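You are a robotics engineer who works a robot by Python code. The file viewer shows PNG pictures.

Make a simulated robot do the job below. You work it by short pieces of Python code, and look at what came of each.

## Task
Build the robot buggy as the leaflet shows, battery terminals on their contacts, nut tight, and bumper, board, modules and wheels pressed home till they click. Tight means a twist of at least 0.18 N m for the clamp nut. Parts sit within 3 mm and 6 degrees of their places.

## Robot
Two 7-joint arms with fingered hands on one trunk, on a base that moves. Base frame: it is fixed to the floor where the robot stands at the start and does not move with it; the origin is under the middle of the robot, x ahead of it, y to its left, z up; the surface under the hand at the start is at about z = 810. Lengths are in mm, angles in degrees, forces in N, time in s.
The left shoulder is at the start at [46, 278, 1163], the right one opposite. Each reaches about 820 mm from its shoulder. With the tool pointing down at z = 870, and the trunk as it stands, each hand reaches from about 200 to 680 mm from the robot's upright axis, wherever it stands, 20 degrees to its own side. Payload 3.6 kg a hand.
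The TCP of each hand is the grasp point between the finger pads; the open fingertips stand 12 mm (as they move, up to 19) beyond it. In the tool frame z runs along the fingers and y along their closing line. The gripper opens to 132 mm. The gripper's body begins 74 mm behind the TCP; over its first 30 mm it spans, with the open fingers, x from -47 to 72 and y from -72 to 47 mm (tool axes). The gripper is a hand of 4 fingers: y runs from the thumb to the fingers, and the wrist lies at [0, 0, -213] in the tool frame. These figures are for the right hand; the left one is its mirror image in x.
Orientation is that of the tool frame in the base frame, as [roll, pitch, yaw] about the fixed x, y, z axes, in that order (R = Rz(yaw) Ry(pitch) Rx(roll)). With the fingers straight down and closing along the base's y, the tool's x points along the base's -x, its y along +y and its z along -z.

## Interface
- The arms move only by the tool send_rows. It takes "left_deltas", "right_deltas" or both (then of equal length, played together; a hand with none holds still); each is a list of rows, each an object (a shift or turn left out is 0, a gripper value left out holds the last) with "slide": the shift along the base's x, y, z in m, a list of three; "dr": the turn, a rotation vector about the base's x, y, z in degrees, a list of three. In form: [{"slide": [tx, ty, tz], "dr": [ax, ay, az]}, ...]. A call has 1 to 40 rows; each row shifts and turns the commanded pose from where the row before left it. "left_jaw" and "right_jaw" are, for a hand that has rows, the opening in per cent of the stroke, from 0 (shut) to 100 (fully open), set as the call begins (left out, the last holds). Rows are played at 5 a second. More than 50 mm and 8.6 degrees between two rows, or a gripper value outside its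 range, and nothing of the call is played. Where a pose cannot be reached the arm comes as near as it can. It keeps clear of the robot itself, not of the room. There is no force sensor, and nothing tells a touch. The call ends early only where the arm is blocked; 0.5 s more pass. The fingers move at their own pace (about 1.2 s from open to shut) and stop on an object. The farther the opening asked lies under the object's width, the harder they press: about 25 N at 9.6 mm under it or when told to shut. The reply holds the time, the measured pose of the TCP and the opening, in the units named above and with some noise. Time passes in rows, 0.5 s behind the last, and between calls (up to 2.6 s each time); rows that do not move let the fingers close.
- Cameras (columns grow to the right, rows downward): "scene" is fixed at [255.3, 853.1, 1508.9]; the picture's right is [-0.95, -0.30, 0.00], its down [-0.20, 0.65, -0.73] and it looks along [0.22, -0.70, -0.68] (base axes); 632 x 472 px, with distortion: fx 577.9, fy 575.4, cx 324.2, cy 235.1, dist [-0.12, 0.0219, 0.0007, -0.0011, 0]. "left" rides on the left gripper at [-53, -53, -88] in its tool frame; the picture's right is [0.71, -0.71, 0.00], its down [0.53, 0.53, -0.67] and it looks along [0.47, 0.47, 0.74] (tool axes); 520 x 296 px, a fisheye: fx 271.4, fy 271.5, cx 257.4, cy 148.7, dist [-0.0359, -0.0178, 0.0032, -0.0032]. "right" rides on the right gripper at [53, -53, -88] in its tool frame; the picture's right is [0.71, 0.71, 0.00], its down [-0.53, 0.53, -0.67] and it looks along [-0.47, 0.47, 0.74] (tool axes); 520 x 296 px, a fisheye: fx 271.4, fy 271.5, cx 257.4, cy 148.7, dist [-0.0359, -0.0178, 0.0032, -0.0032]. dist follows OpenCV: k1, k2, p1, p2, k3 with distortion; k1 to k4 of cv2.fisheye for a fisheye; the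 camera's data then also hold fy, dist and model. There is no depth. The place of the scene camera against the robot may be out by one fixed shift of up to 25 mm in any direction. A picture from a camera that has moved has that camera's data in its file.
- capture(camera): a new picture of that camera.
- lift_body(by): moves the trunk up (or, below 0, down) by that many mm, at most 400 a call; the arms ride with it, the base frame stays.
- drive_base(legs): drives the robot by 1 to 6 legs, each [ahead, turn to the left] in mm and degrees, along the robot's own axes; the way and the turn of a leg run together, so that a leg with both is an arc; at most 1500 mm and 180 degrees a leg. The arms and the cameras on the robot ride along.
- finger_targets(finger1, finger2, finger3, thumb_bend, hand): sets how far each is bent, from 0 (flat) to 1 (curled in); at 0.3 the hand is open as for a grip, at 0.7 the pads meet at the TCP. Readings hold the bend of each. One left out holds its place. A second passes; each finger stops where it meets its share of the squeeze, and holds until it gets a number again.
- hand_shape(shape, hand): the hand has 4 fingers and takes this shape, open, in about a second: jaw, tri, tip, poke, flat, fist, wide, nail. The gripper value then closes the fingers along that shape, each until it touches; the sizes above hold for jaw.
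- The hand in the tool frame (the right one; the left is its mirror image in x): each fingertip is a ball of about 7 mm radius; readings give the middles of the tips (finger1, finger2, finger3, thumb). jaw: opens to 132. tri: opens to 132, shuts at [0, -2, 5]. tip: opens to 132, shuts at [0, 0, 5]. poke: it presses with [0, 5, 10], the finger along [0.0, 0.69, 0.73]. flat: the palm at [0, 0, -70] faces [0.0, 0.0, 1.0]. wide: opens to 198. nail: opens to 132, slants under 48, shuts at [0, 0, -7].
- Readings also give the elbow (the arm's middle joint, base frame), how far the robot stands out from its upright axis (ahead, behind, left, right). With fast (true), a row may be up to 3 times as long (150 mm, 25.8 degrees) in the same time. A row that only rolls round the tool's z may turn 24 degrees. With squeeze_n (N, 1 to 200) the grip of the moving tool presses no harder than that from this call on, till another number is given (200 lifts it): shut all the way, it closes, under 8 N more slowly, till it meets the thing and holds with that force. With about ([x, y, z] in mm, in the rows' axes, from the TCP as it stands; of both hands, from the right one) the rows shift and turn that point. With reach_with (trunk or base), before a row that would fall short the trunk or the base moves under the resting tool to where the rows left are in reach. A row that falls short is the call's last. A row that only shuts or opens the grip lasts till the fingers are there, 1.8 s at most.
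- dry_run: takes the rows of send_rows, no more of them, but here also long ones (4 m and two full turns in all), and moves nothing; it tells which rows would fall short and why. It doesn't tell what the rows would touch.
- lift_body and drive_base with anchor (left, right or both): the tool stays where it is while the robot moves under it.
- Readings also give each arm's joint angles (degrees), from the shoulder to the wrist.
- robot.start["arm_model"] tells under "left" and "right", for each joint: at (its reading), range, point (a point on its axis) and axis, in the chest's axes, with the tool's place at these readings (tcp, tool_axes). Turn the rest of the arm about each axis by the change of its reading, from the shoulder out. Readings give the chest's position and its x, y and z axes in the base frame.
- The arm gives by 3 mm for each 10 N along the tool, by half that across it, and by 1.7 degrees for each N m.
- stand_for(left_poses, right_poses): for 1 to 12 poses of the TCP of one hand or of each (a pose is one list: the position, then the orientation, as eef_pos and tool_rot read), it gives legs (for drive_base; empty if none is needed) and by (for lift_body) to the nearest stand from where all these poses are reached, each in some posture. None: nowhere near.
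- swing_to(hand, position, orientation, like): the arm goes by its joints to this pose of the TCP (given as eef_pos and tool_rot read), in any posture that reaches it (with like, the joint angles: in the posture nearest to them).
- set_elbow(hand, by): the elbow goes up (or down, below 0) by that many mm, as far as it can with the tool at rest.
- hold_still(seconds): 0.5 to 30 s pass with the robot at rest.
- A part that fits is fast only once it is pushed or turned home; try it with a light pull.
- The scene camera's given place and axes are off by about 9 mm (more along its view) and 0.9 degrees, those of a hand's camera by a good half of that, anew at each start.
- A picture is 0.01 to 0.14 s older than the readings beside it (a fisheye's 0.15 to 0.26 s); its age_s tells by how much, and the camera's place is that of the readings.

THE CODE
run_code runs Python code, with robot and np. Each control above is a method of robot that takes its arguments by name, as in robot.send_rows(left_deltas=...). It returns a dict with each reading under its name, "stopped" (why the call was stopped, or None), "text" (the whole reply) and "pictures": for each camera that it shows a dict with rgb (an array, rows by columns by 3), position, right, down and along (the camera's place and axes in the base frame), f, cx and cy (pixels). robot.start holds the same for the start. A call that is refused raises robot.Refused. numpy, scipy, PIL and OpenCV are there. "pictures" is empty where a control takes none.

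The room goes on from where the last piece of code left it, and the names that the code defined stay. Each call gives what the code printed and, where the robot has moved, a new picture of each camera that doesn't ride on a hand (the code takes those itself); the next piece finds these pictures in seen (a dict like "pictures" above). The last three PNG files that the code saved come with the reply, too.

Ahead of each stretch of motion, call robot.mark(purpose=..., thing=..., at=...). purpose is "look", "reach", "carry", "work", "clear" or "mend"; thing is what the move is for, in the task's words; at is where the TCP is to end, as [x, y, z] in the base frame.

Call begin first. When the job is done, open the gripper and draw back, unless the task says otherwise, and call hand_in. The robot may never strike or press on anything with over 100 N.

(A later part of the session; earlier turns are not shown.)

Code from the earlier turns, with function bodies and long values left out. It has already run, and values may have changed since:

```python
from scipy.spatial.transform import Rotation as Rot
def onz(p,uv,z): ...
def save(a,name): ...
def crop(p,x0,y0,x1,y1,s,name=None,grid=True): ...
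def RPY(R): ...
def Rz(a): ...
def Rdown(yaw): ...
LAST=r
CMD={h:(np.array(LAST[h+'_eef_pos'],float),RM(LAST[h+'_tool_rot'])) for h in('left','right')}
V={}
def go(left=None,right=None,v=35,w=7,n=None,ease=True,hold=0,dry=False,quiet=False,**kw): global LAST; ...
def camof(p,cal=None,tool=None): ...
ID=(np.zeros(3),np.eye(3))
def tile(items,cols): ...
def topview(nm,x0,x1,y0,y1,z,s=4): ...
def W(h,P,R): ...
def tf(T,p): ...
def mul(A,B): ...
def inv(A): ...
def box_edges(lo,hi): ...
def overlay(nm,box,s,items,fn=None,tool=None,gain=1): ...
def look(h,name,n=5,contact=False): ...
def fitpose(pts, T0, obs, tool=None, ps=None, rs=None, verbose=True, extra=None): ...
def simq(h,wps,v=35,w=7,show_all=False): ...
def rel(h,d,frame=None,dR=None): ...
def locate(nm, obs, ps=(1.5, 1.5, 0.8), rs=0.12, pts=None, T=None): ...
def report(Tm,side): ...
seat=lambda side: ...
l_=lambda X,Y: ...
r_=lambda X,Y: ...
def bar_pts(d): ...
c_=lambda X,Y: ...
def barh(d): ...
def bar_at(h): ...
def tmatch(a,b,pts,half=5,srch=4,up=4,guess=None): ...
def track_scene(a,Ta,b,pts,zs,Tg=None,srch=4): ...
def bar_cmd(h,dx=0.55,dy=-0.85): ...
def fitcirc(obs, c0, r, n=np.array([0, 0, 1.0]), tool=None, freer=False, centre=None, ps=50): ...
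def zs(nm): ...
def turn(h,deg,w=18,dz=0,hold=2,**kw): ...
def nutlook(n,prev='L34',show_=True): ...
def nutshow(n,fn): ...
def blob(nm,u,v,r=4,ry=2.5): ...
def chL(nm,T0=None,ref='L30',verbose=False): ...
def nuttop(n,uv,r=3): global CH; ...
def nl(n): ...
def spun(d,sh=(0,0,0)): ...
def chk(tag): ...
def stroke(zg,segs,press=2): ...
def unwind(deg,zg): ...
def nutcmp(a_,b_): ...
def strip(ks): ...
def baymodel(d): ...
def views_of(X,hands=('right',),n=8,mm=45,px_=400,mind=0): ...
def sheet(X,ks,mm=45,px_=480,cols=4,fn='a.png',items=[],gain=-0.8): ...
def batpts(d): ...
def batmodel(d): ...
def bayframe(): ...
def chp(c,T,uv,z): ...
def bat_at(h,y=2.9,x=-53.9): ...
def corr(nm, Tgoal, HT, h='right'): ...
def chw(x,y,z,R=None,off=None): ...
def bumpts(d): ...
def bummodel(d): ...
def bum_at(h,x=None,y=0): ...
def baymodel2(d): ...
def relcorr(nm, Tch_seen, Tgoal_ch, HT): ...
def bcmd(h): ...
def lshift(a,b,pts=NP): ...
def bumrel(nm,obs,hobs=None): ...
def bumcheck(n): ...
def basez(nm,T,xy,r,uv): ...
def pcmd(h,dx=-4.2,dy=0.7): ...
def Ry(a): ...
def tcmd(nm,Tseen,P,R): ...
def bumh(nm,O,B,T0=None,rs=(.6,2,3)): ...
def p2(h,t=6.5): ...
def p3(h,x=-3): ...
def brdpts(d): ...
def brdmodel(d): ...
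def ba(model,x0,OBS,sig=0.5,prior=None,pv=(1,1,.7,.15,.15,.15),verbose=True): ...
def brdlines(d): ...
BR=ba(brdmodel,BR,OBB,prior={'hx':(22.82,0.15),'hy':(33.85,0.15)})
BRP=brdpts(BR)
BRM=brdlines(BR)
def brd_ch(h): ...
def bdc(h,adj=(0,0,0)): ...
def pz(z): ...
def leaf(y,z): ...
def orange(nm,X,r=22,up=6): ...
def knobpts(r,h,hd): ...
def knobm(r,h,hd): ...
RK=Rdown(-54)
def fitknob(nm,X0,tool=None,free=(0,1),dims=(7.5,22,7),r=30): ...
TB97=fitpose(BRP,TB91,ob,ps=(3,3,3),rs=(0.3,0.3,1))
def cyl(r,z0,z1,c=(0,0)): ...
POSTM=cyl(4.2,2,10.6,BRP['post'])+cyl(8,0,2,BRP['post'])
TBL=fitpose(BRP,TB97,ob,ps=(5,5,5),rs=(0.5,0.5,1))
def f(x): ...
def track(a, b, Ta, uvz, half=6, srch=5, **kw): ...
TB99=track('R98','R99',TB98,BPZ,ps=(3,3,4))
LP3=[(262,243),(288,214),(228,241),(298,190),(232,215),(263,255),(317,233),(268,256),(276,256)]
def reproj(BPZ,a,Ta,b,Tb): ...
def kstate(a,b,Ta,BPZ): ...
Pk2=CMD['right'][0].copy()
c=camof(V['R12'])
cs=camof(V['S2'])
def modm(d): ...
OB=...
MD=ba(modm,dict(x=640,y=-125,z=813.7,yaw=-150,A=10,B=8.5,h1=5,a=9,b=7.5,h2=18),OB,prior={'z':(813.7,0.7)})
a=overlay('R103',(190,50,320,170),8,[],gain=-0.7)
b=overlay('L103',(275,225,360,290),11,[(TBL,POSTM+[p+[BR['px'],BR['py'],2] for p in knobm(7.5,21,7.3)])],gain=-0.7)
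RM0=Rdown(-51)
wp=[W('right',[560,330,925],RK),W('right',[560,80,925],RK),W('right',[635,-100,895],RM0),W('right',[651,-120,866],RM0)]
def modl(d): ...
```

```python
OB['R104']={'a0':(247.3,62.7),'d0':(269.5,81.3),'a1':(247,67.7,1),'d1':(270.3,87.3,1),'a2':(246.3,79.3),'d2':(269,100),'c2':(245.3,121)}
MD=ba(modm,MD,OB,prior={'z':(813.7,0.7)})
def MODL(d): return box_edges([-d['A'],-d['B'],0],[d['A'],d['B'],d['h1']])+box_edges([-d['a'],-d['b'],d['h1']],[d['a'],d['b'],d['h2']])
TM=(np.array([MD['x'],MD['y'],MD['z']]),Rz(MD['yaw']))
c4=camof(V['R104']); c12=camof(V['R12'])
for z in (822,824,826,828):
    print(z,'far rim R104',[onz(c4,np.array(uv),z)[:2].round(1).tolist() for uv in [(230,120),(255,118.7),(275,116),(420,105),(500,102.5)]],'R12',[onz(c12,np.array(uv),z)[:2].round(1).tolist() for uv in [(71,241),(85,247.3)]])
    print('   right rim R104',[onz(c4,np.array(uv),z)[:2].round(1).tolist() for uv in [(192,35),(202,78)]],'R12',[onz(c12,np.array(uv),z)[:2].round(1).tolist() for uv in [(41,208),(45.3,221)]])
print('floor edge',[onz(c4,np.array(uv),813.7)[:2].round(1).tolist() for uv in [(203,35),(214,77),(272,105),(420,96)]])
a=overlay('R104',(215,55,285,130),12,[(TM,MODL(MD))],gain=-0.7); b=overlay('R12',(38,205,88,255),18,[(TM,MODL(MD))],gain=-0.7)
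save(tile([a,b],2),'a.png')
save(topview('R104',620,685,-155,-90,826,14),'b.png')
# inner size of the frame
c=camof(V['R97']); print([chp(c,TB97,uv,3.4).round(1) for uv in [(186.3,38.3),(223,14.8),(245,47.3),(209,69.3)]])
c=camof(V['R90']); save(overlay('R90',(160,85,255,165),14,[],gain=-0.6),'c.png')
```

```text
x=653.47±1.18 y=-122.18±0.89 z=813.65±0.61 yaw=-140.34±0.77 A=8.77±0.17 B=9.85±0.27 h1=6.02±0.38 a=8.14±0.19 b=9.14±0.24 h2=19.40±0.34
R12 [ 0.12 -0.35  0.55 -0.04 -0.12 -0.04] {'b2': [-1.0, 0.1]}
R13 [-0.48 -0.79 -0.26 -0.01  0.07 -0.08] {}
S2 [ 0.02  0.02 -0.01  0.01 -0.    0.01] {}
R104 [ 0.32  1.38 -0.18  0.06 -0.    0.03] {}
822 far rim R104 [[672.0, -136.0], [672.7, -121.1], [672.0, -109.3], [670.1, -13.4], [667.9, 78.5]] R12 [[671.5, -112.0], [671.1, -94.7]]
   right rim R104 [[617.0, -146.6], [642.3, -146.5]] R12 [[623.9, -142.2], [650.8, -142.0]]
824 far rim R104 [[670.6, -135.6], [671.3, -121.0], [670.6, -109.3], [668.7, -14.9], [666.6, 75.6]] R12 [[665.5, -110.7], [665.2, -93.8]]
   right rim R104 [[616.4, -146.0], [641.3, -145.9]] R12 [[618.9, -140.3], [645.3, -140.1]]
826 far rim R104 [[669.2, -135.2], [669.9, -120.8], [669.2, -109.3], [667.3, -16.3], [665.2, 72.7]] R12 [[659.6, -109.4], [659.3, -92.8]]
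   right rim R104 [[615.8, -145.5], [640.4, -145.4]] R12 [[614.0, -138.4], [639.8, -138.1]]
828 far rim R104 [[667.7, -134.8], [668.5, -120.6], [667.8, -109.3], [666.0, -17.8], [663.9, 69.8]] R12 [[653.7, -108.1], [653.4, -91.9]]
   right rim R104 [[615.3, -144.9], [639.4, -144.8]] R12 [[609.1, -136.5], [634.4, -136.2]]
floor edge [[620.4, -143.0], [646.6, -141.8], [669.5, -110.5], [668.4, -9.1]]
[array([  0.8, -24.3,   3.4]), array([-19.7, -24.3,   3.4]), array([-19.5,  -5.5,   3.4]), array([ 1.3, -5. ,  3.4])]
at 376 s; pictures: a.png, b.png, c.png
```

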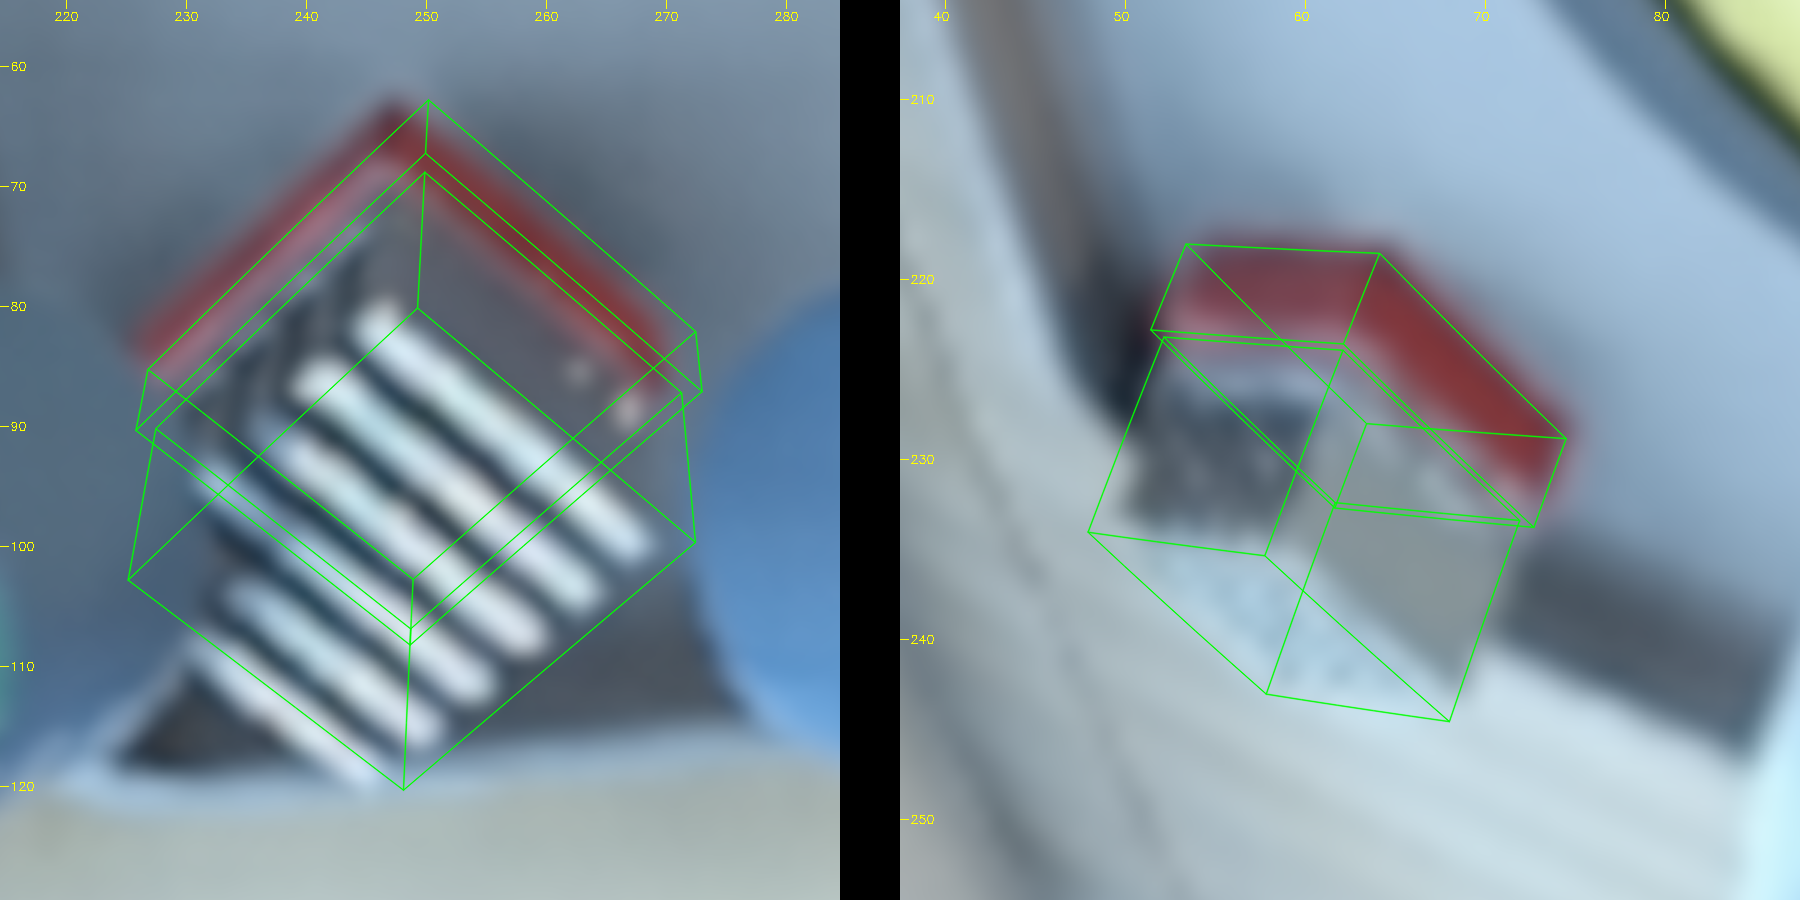

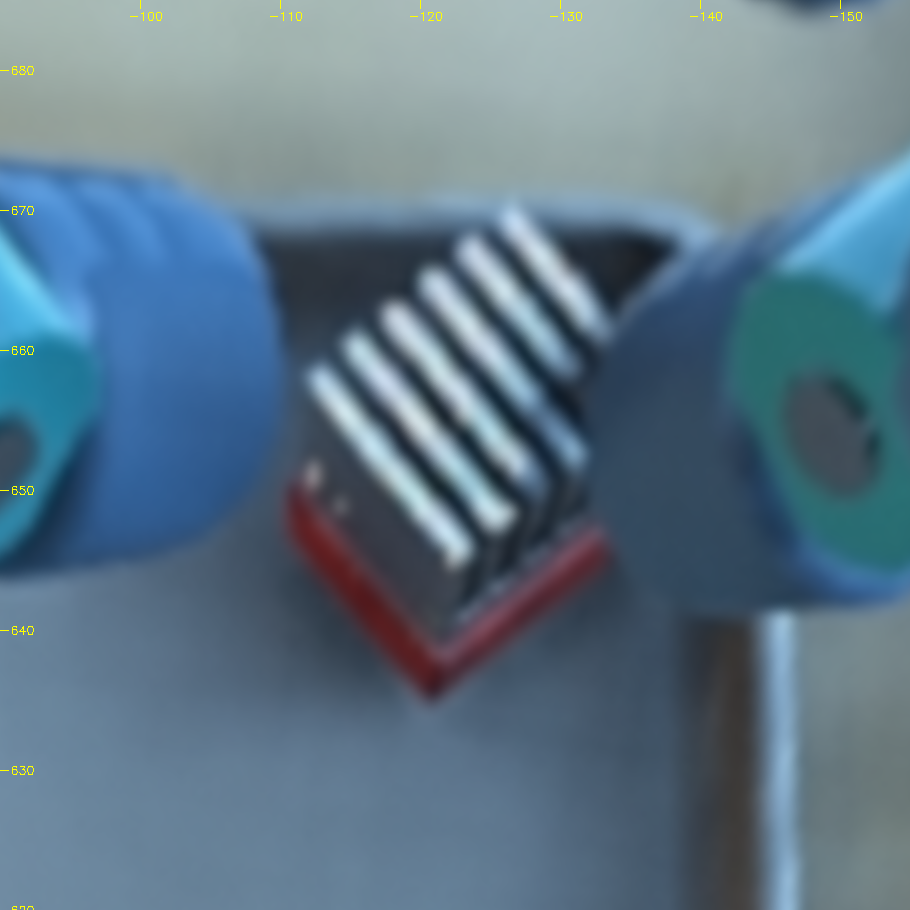

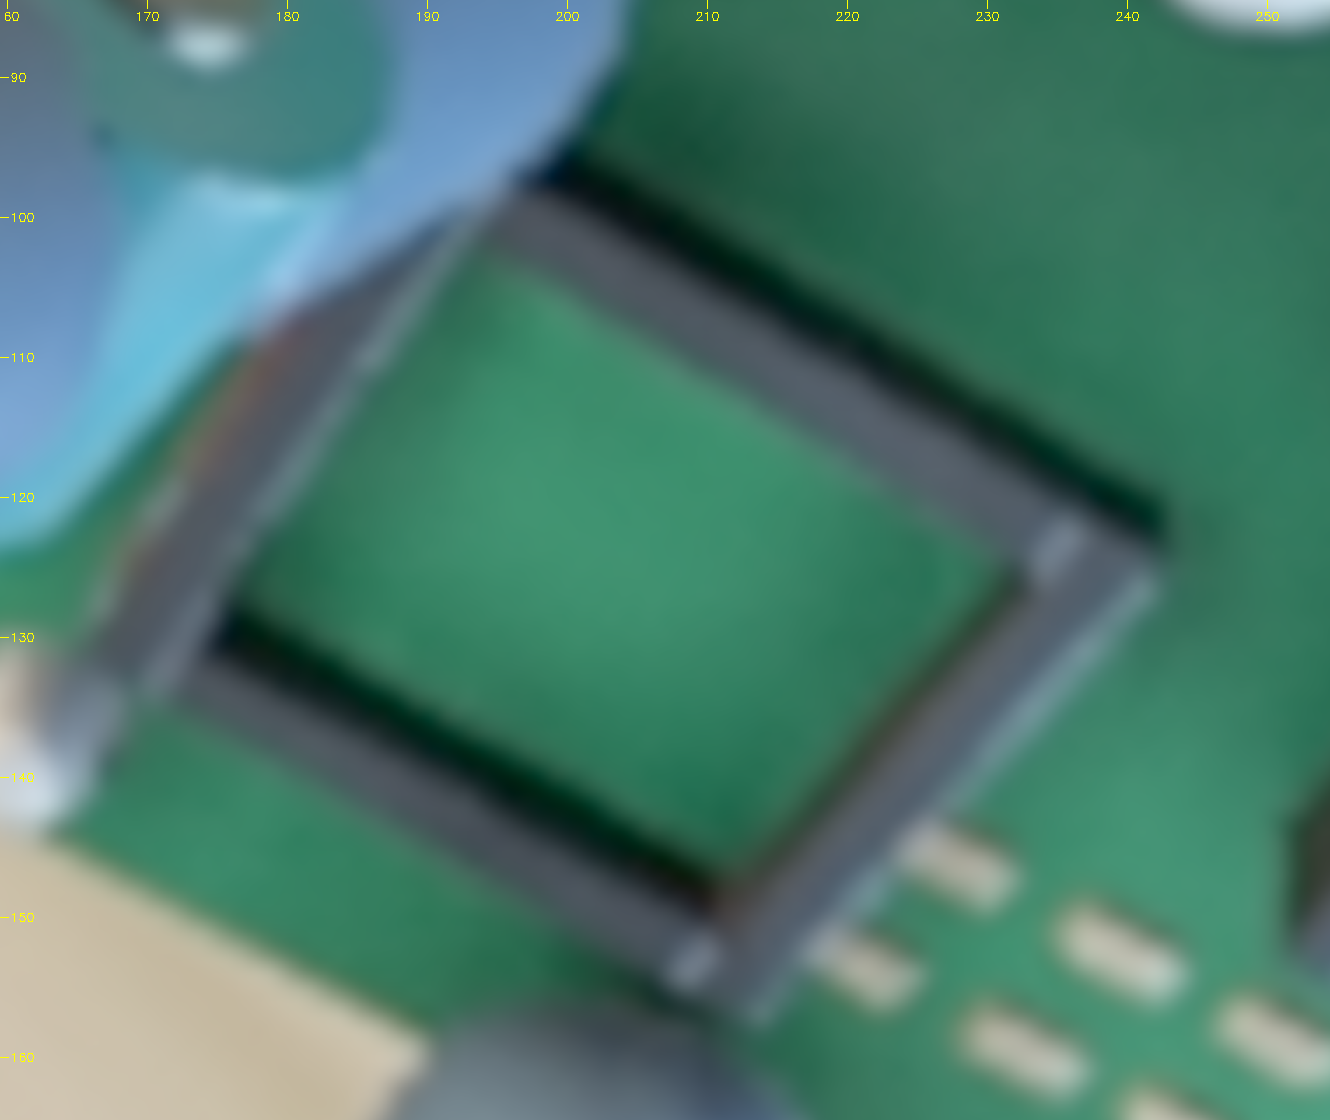

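```python
ob=[('R104',k,uv[:2],uv[2] if len(uv)>2 else 0.5) for k,uv in OB['R104'].items()]
MP=modm(dict(MD,x=0,y=0,z=0,yaw=0)); ML=MODL(MD)
TM4=fitpose(MP,TM,ob,ps=(5,5,0.4),rs=(0.1,0.1,3)); print(TM4[0],RPY(TM4[1]),V['R104']['tool'][0],RPY(V['R104']['tool'][1]))
Pm=CMD['right'][0].copy(); Pm[:2]+=TM4[0][:2]-V['R104']['tool'][0][:2]; Pm[2]=834.4
RM1=Rdown(RPY(TM4[1])[2]+90+0.15)
go(right=[(Pm+[0,0,14],RM1),(Pm,RM1)],v=10,hold=2,right_jaw=19)
look('right','R105'); print(zs('R105'),LAST['right_fingertips'])
Tp=mul(V['R105']['tool'],ID)
save(overlay('R105',(190,70,320,190),9,[(TM4,ML)],gain=-0.7),'a.png')
```

```text
d [-0.29 -1.58  0.08 -0.   -0.   -0.05] +- [0.27 0.13 0.39 0.1  0.1  0.66]
res [('a0', [0.0, 0.0]), ('d0', [0.2, 0.7]), ('a1', [-0.0, -0.5]), ('d1', [-0.2, -0.3]), ('a2', [-0.3, 0.8]), ('d2', [0.3, -0.4]), ('c2', [-0.2, -0.7])]
[ 653.17 -123.76  813.73] [   0.     -0.   -140.38] [ 650.94 -119.6   865.67] [-179.94   -0.39  128.85]
right: pos [ 653.  -123.2  836.1] err [0.37 2.16 1.7 ] rot err [-0.17 -0.27 -0.07] open 25.1 bend [0.63, 0.64, 0.63, 0.62] q [48.1, 71.8, -53.6, 77.0, 83.8, -78.9, -16.9]
[834.4    1.25   4.23   1.39   0.37   2.16   1.7   -0.2   -0.36  -0.06] [[19.5, -0.5, 5.4], [0.3, 17.2, 3.1], [-18.2, 0.1, 5.1], [-0.2, -18.8, 5.1]]
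at 378 s; pictures: scene, a.png
```

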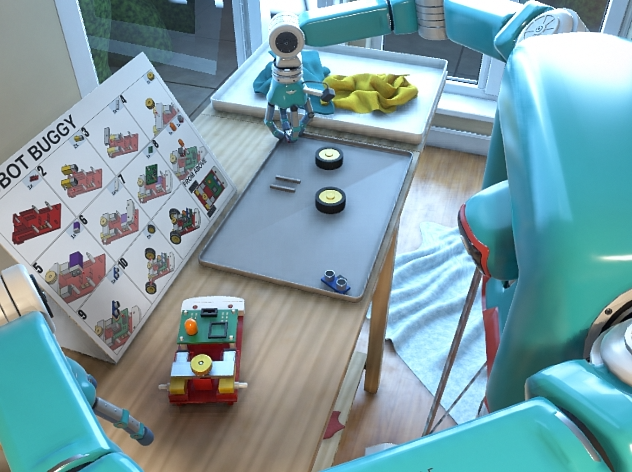

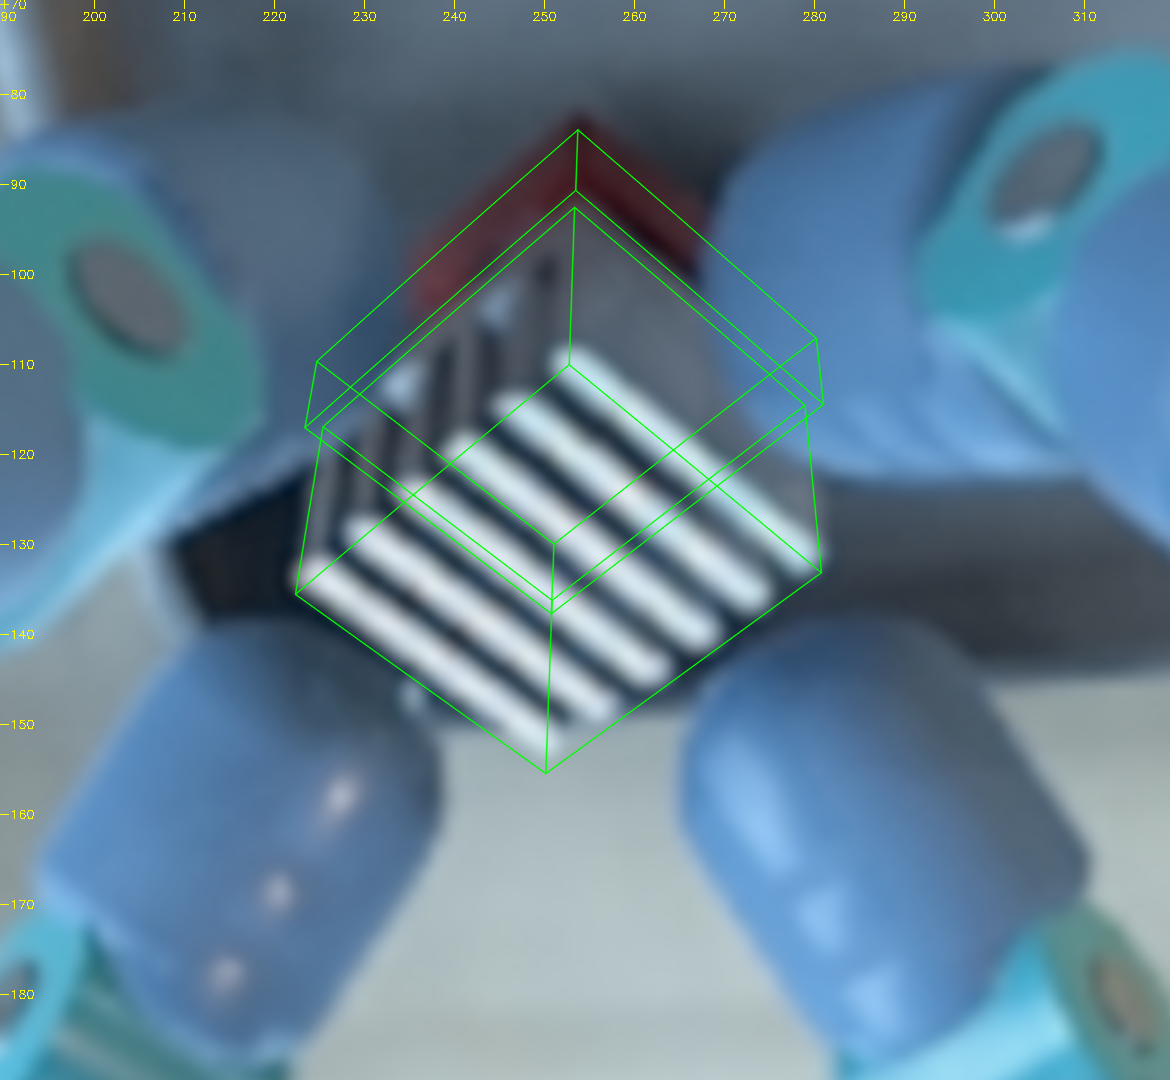

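```python
go(right=[(Pm,RM1)],n=1,hold=4,right_jaw=0,squeeze_n=10)
look('right','R106'); print(zs('R106'),LAST['right_fingertips'])
save(overlay('R106',(190,70,320,190),9,[(TM4,ML)],gain=-0.7),'a.png')
```

```text
right: pos [ 653.6 -122.5  834.8] err [0.97 2.86 0.4 ] rot err [-0.15 -0.13 -0.07] open 13.9 bend [0.67, 0.67, 0.66, 0.66] q [48.1, 71.7, -53.7, 76.8, 83.9, -78.9, -17.1]
[834.4    0.37   2.72  -1.14   0.97   2.86   0.4   -0.2   -0.11   0.01] [[13.9, 0.7, 4.9], [-0.5, 12.6, 4.7], [-13.2, 0.6, 4.9], [-0.2, -11.8, 4.6]]
at 379 s; pictures: scene, a.png
```

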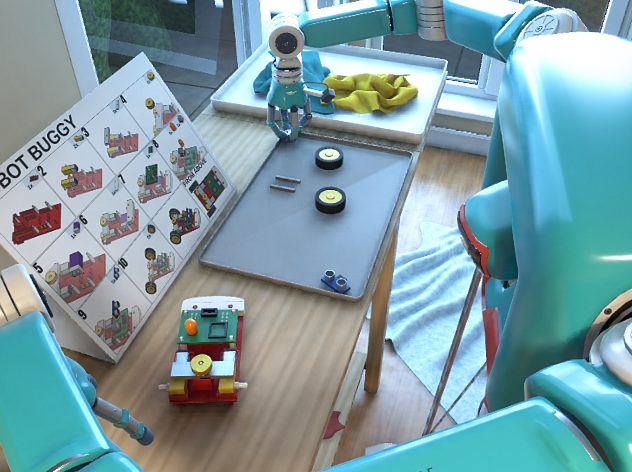

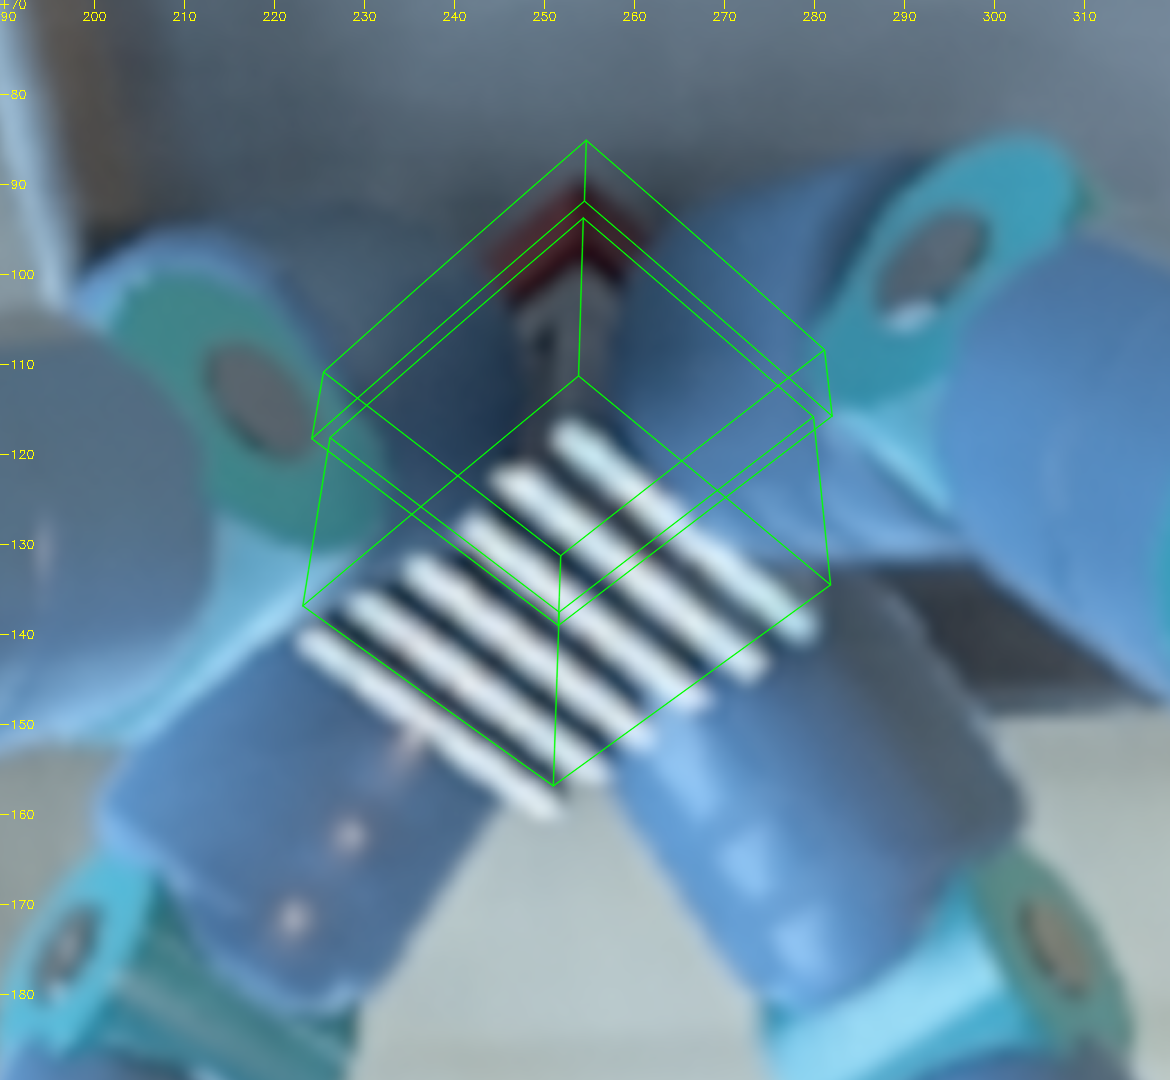

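```python
ob=[('R106','a2',(252.3,115.8)),('R106','d2',(280.7,139.5)),('R106','c2',(250.3,161.5)),('R106','b2',(222.3,140.5)),('R106','a0',(254.3,89.5))]
H0=mul(inv(V['R106']['tool']),TM4); H0=(np.array([0,0,18.]),H0[1])
HM=fitpose(MP,H0,ob,tool=ID,ps=(0.7,0.7,3),rs=(3,3,3)); print(HM[0],RPY(HM[1]))
TBn=(TB99[0]+[0.2,0,0],TB99[1])
def mod_b(h): return (np.array([-9.35,-14.8,h]),Rz(-90))
Tt=mul(mul(TBn,mod_b(14)),inv(HM)); print(Tt[0],RPY(Tt[1]))
yaw=RPY(Tt[1])[2]-180; yaw=(yaw+180)%360-180; print(yaw)
RM2=Rdown(yaw)
robot.mark(purpose='carry',thing='module',at=[float(x) for x in Tt[0]-[0,0,14]])
go(right=[(Pm+[-3,3,25],RM1),W('right',[625,-80,900],RM1),W('right',[560,100,925],Rdown(-58)),W('right',[548,370,918],RM2),W('right',Tt[0]+[0,0,16],RM2),W('right',Tt[0]+[0,0,2],RM2)],v=38,hold=4,right_jaw=0,squeeze_n=20)
look('right','R107'); look('left','L107',n=10); print(zs('R107'),LAST['right_fingertips'])
save(crop(V['R107'],90,0,420,210,5.5),'a.png'); save(crop(V['L107'],245,215,350,296,13),'b.png')
```

```text
d [-0.42  0.58  0.2  -1.18  0.75 -0.36] +- [0.49 0.48 0.73 1.06 1.01 0.83]
res [('a2', [0.1, -0.0]), ('d2', [0.3, -0.1]), ('c2', [-0.2, -0.1]), ('b2', [-0.5, 0.6]), ('a0', [0.2, -0.6])]
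[-0.42  0.58 18.2 ] [179.02  -1.23 -90.19]
[549.01 414.73 885.25] [-178.77    1.18  111.23]
-68.7703555772222
right: pos [548.3 416.6 888.2] err [-0.11  3.07  0.95] rot err [0.41 0.05 0.27] open 13.8 bend [0.67, 0.68, 0.67, 0.66] q [79.7, 9.7, -65.4, 69.3, 74.2, -92.6, 59.7]
[887.25  -0.12   2.87  -0.56  -0.11   3.07   0.95   0.41   0.08   0.23] [[12.0, 0.3, 4.9], [-0.5, 11.9, 3.6], [-13.2, 0.6, 4.9], [0.2, -11.5, 3.7]]
at 384 s; pictures: scene, a.png, b.png
```

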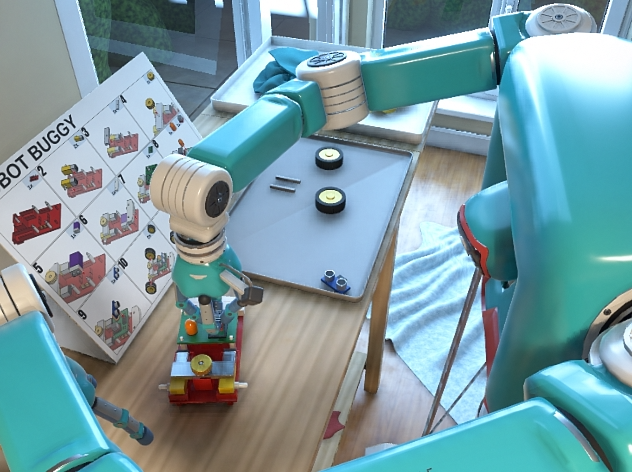

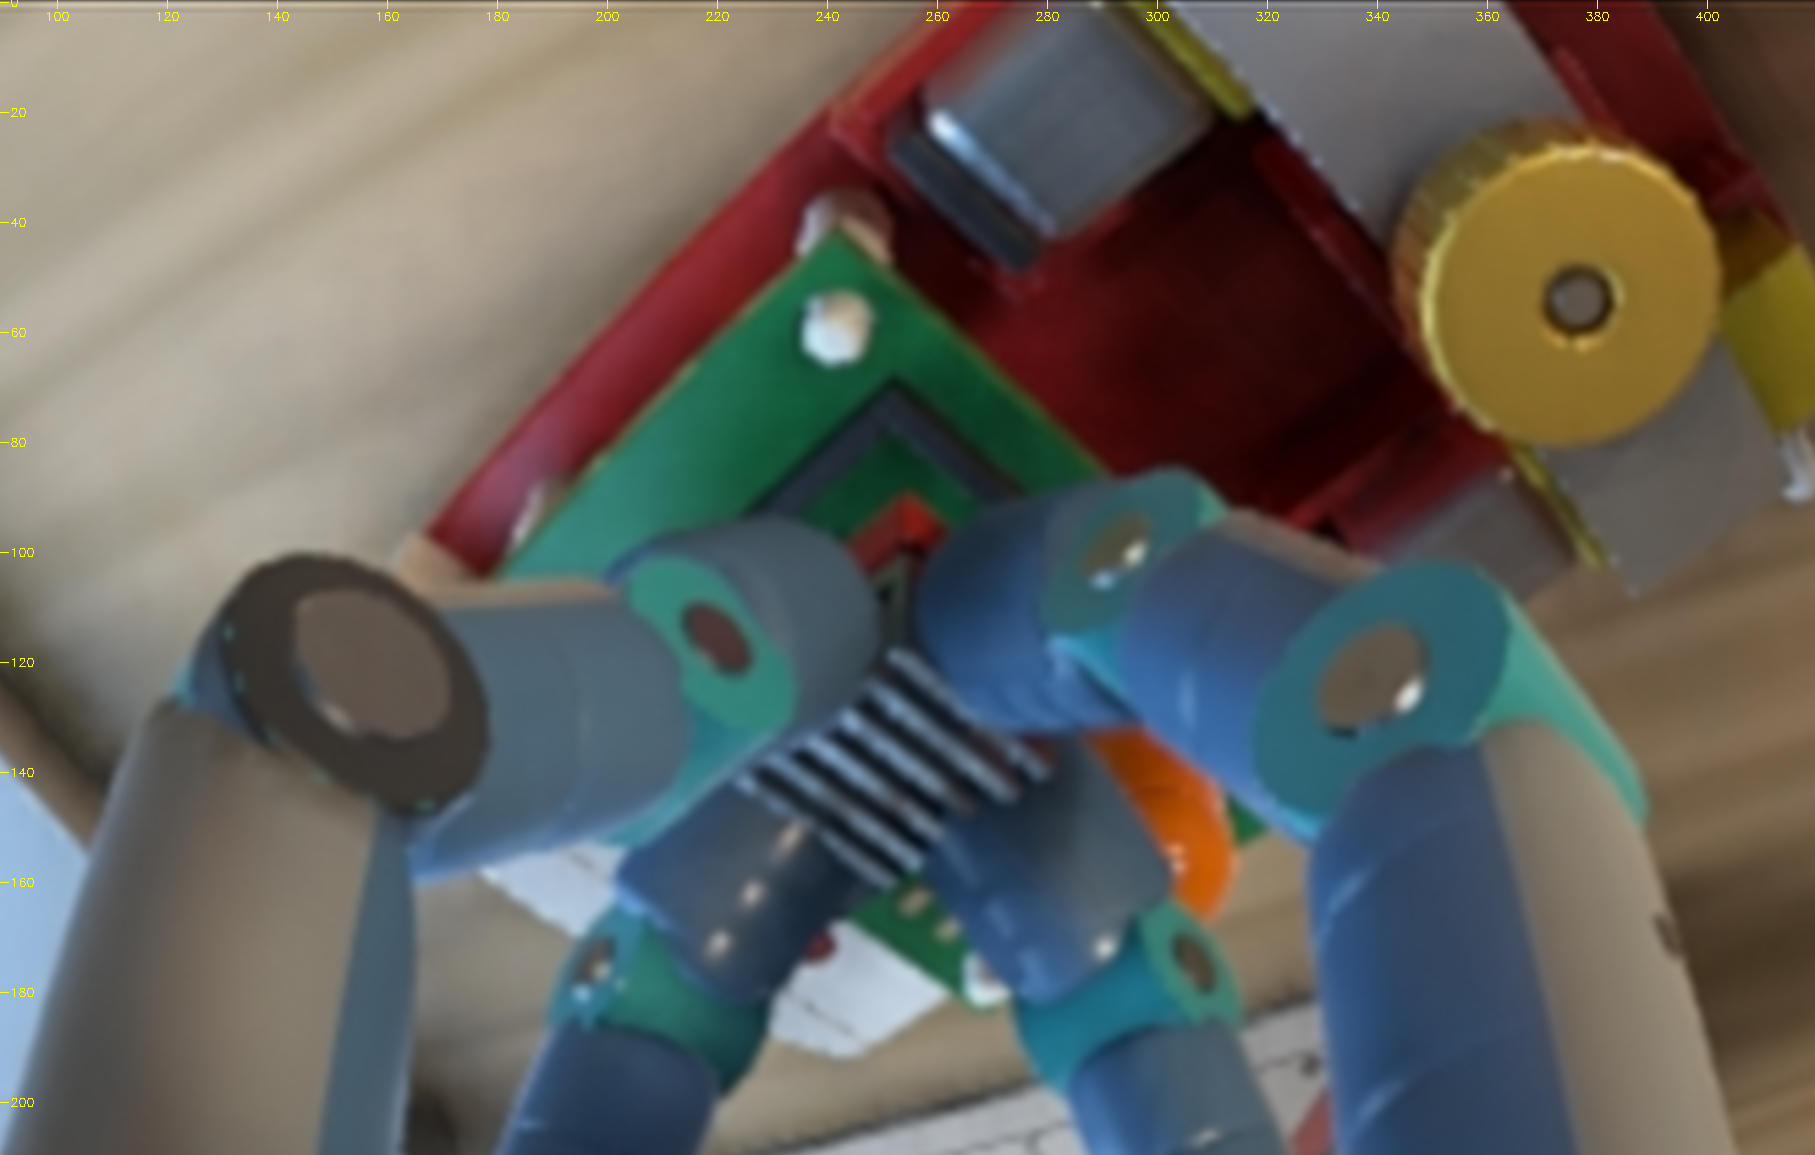

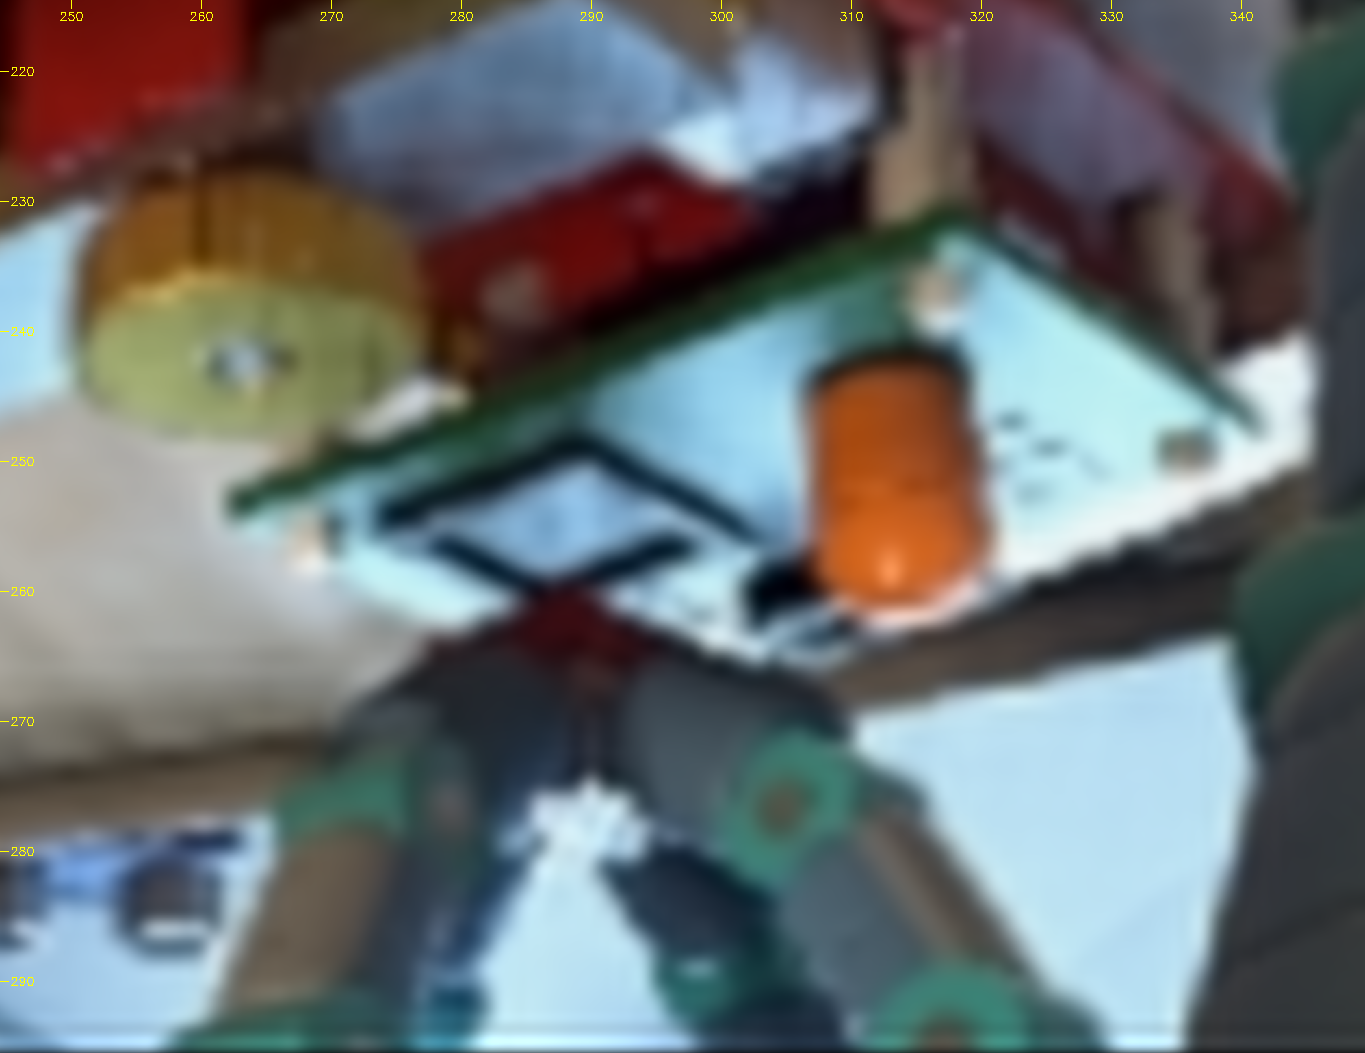

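```python
BRP.update(iRR=np.array([-19.75,-24.2,3.4]),pinRR=np.array([-22.5,-33.82,4.2]),pinFL=np.array([23.2,33.82,4.2]),stud=np.array([-127.74+54.9,0,42.2-28.1]))
ob=[('R107','cRR',(241.5,41.3),1),('R107','qRR',(252,70.5),1),('R107','iRR',(251.7,77),0.7),('R107','pinRR',(241.2,60.5)),('R107','stud',(376.3,54)),('R107','pinFL',(268.8,179),1),('R107','cFL',(268.5,184),1)]
TB107=fitpose(BRP,TBn,ob,ps=(3,3,2),rs=(0.25,0.25,1))
ob=[('R107','a2',(252.7,117.3)),('R107','d2',(280.5,140.5)),('R107','c2',(250.3,161.7)),('R107','b2',(222.3,141)),('R107','a0',(254.8,89.3))]
HM=fitpose(MP,HM,ob,tool=ID,ps=(0.7,0.7,1.5),rs=(2,2,2)); print(HM[0],RPY(HM[1]))
x=mul(inv(TB107),mul(V['R107']['tool'],HM)); print('module in board',x[0],RPY(x[1]))
TBL2=(TBL[0]+[-0.2,0,0],TBL[1]); print(lshift('L97','L107',LP3))
FR_IN=box_edges([-19.75,-24.2,0],[1.05,-5.3,3.4])
a=overlay('R107',(210,35,310,170),8,[(TB107,BRM+FR_IN),(mul(V['R107']['tool'],HM),ML)],gain=-0.7); b=overlay('L107',(255,235,320,290),17,[(TBL2,BRM+FR_IN),(mul(TBL2,x),ML)],gain=-0.6)
save(tile([a,b],2)[:,:1990],'a.png'); save(b,'b.png')
```

```text
d [ 0.16 -0.89  0.85  0.05 -0.02 -0.66] +- [0.34 0.21 0.6  0.24 0.24 0.27]
res [('cRR', [0.4, 0.2]), ('qRR', [0.4, -0.7]), ('iRR', [-0.0, 0.2]), ('pinRR', [-0.1, 0.7]), ('stud', [0.0, -0.5]), ('pinFL', [-0.3, 0.8]), ('cFL', [-0.4, -1.1])]
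d [-0.07  0.26  0.27  0.54  1.06  0.31] +- [0.42 0.4  0.64 0.96 0.94 0.79]
res [('a2', [-0.1, -0.2]), ('d2', [0.4, -0.1]), ('c2', [-0.3, -0.2]), ('b2', [-0.2, 0.5]), ('a0', [0.2, 0.0])]
[-0.49  0.84 18.47] [177.96  -0.69 -89.86]
module in board [-10.98 -14.08  14.74] [ -2.61   0.74 -89.44]
[[-0.03, 0.64, 0.39], [0.63, -0.5, 0.91], [0.13, -0.32, 0.99], [0.43, -0.54, 0.93], [0.09, -0.04, 0.98], [0.06, -0.27, 0.99], [0.49, -0.22, 0.96], [0.18, -0.37, 0.98], [0.24, -0.15, 0.99]]
at 384 s; pictures: a.png, b.png
```

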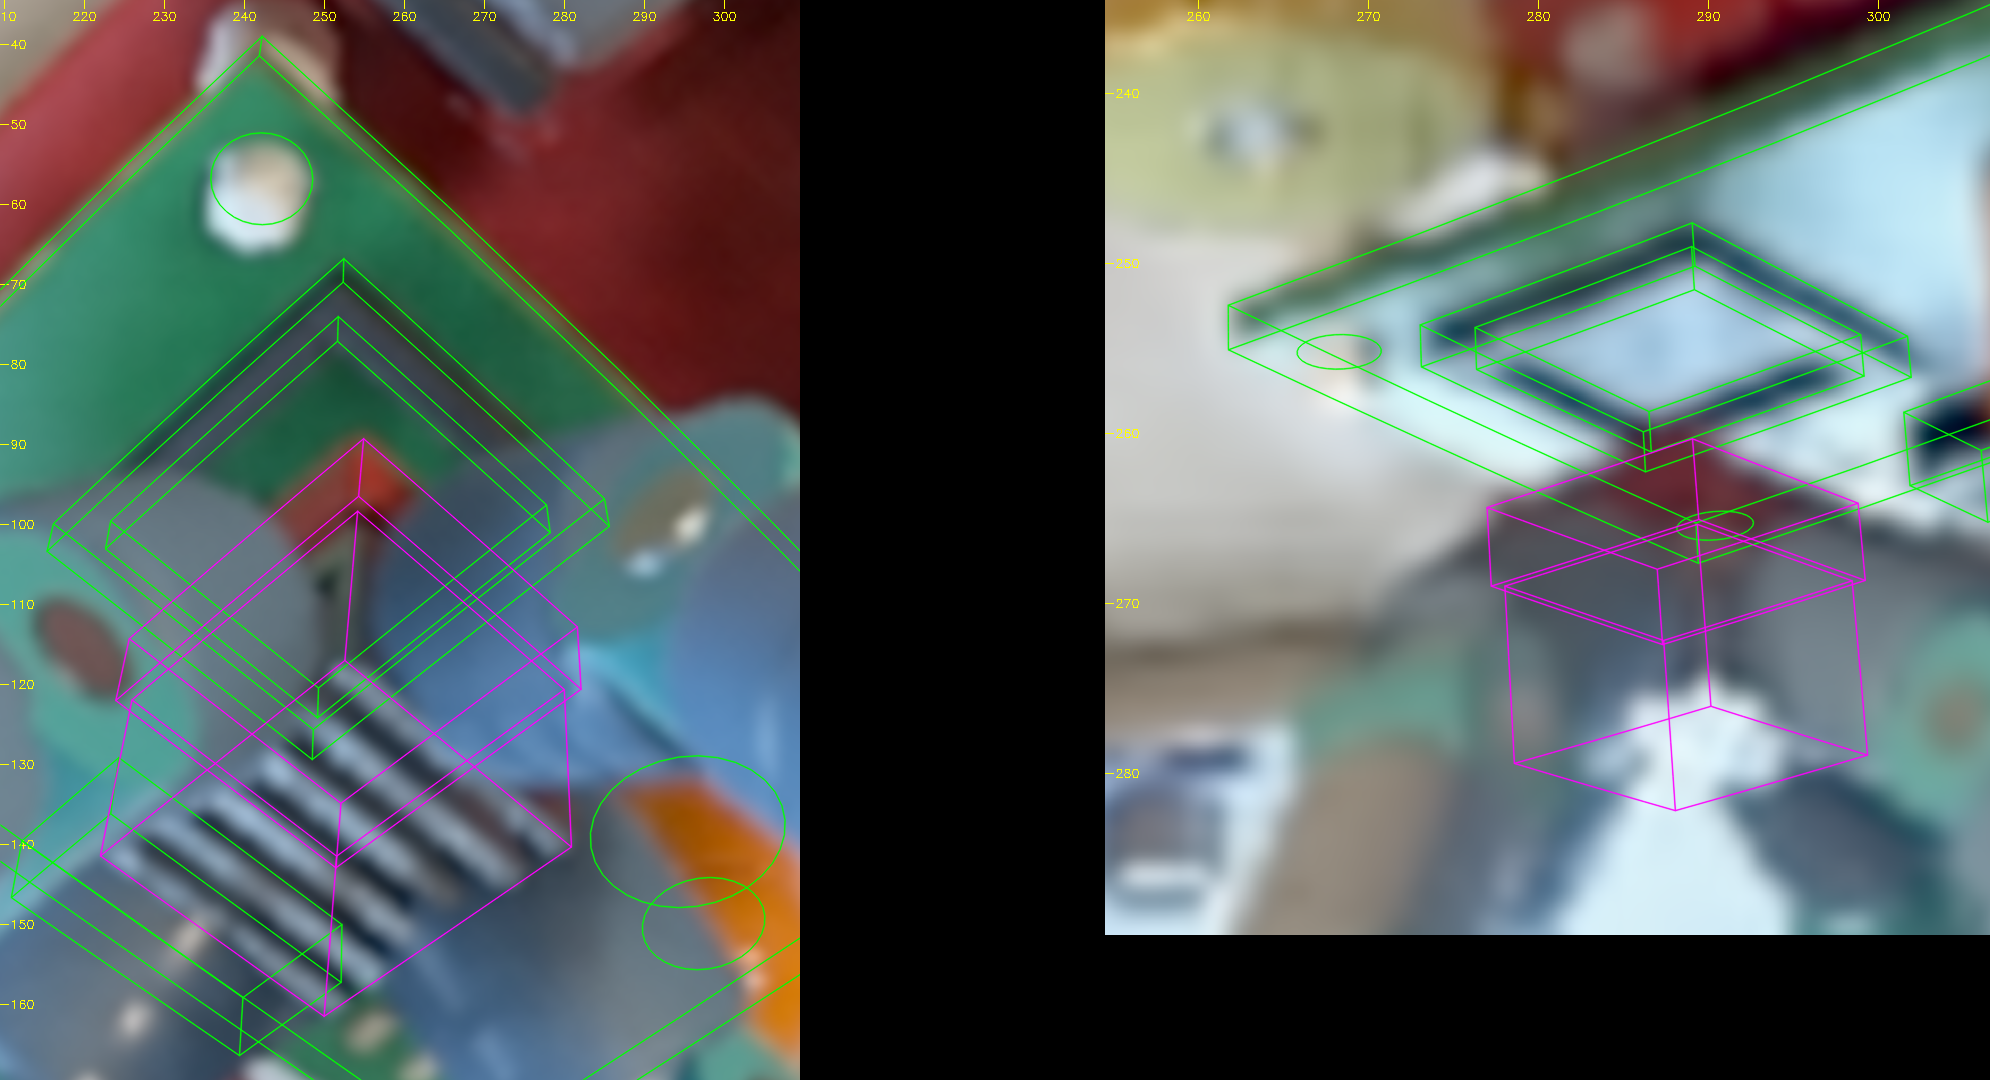

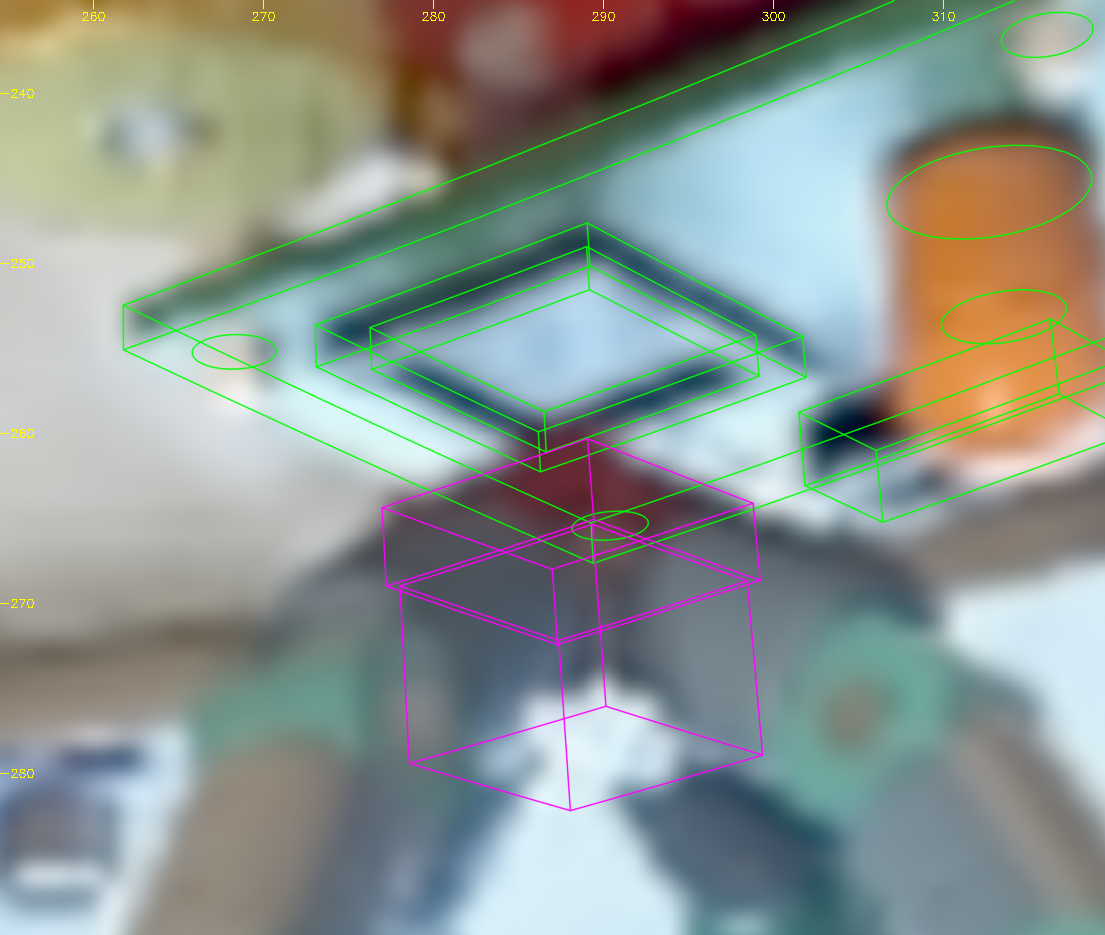

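```python
HMa=(HM[0],Rot.from_rotvec(0.65*Rot.from_matrix(HM[1]@np.array([[0,-1,0],[-1,0,0],[0,0,-1.]]).T).as_rotvec()).as_matrix()@np.array([[0,-1,0],[-1,0,0],[0,0,-1.]]))
g=relcorr('R107',TB107,mod_b(5.6),HMa); print(g[0]-CMD['right'][0],RPY(g[1]))
go(right=[g],n=4,hold=3)
look('right','R108'); look('left','L108',n=10); print(zs('R108'))
BPZ=[(241.5,43,0),(252,72,3.4),(241.2,60.5,4.2),(376.3,54,14.1),(260,22,-6),(275,47,-8),(186,94,-8),(318,20,-4),(349,57,14.1)]
TB108=track('R107','R108',TB107,BPZ)
x=mul(inv(TB108),mul(V['R108']['tool'],HM)); print('module in board',x[0],RPY(x[1]))
print('in hand',lshift('R107','R108',[(252,120),(278,139),(250,158),(225,141)]))
a=overlay('R108',(215,60,295,170),9,[(TB108,BRM+FR_IN),(mul(V['R108']['tool'],HM),ML)],gain=-0.6); b=overlay('L108',(260,235,315,285),18,[],gain=-0.6)
save(tile([b,a],2)[:,:1990],'a.png'); save(overlay('R108',(225,65,285,125),18,[],gain=-0.5),'b.png')
```

```text
[-0.15 -1.16 -9.15] [-179.51    1.9   110.62]
right: pos [549.7 414.6 878.3] err [1.44 2.23 0.2 ] rot err [0.05 0.13 0.38] open 13.8 bend [0.67, 0.68, 0.67, 0.66] q [79.9, 8.2, -66.6, 66.9, 73.8, -93.4, 59.7]
[878.1    0.56   1.88  -0.56   1.44   2.23   0.2    0.09   0.05   0.37]
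d [-0.09  0.05 -0.82  0.12 -0.04 -0.05] +- [0.17 0.15 0.36 0.23 0.24 0.19]
res [(0, [-0.4, 1.0]), (1, [0.1, 0.2]), (2, [0.3, -0.3]), (3, [0.2, 0.1]), (4, [-0.1, -0.6]), (5, [-0.4, 0.0]), (6, [0.3, 0.1]), (7, [-0.2, -0.3])]
module in board [ -8.87 -14.68   6.43] [ -0.3    0.08 -89.85]
in hand [[-0.01, -0.04, 0.99], [0.05, -0.05, 0.98], [-0.92, -0.79, 0.95], [-0.09, -0.0, 0.99]]
at 386 s; pictures: scene, a.png, b.png
```

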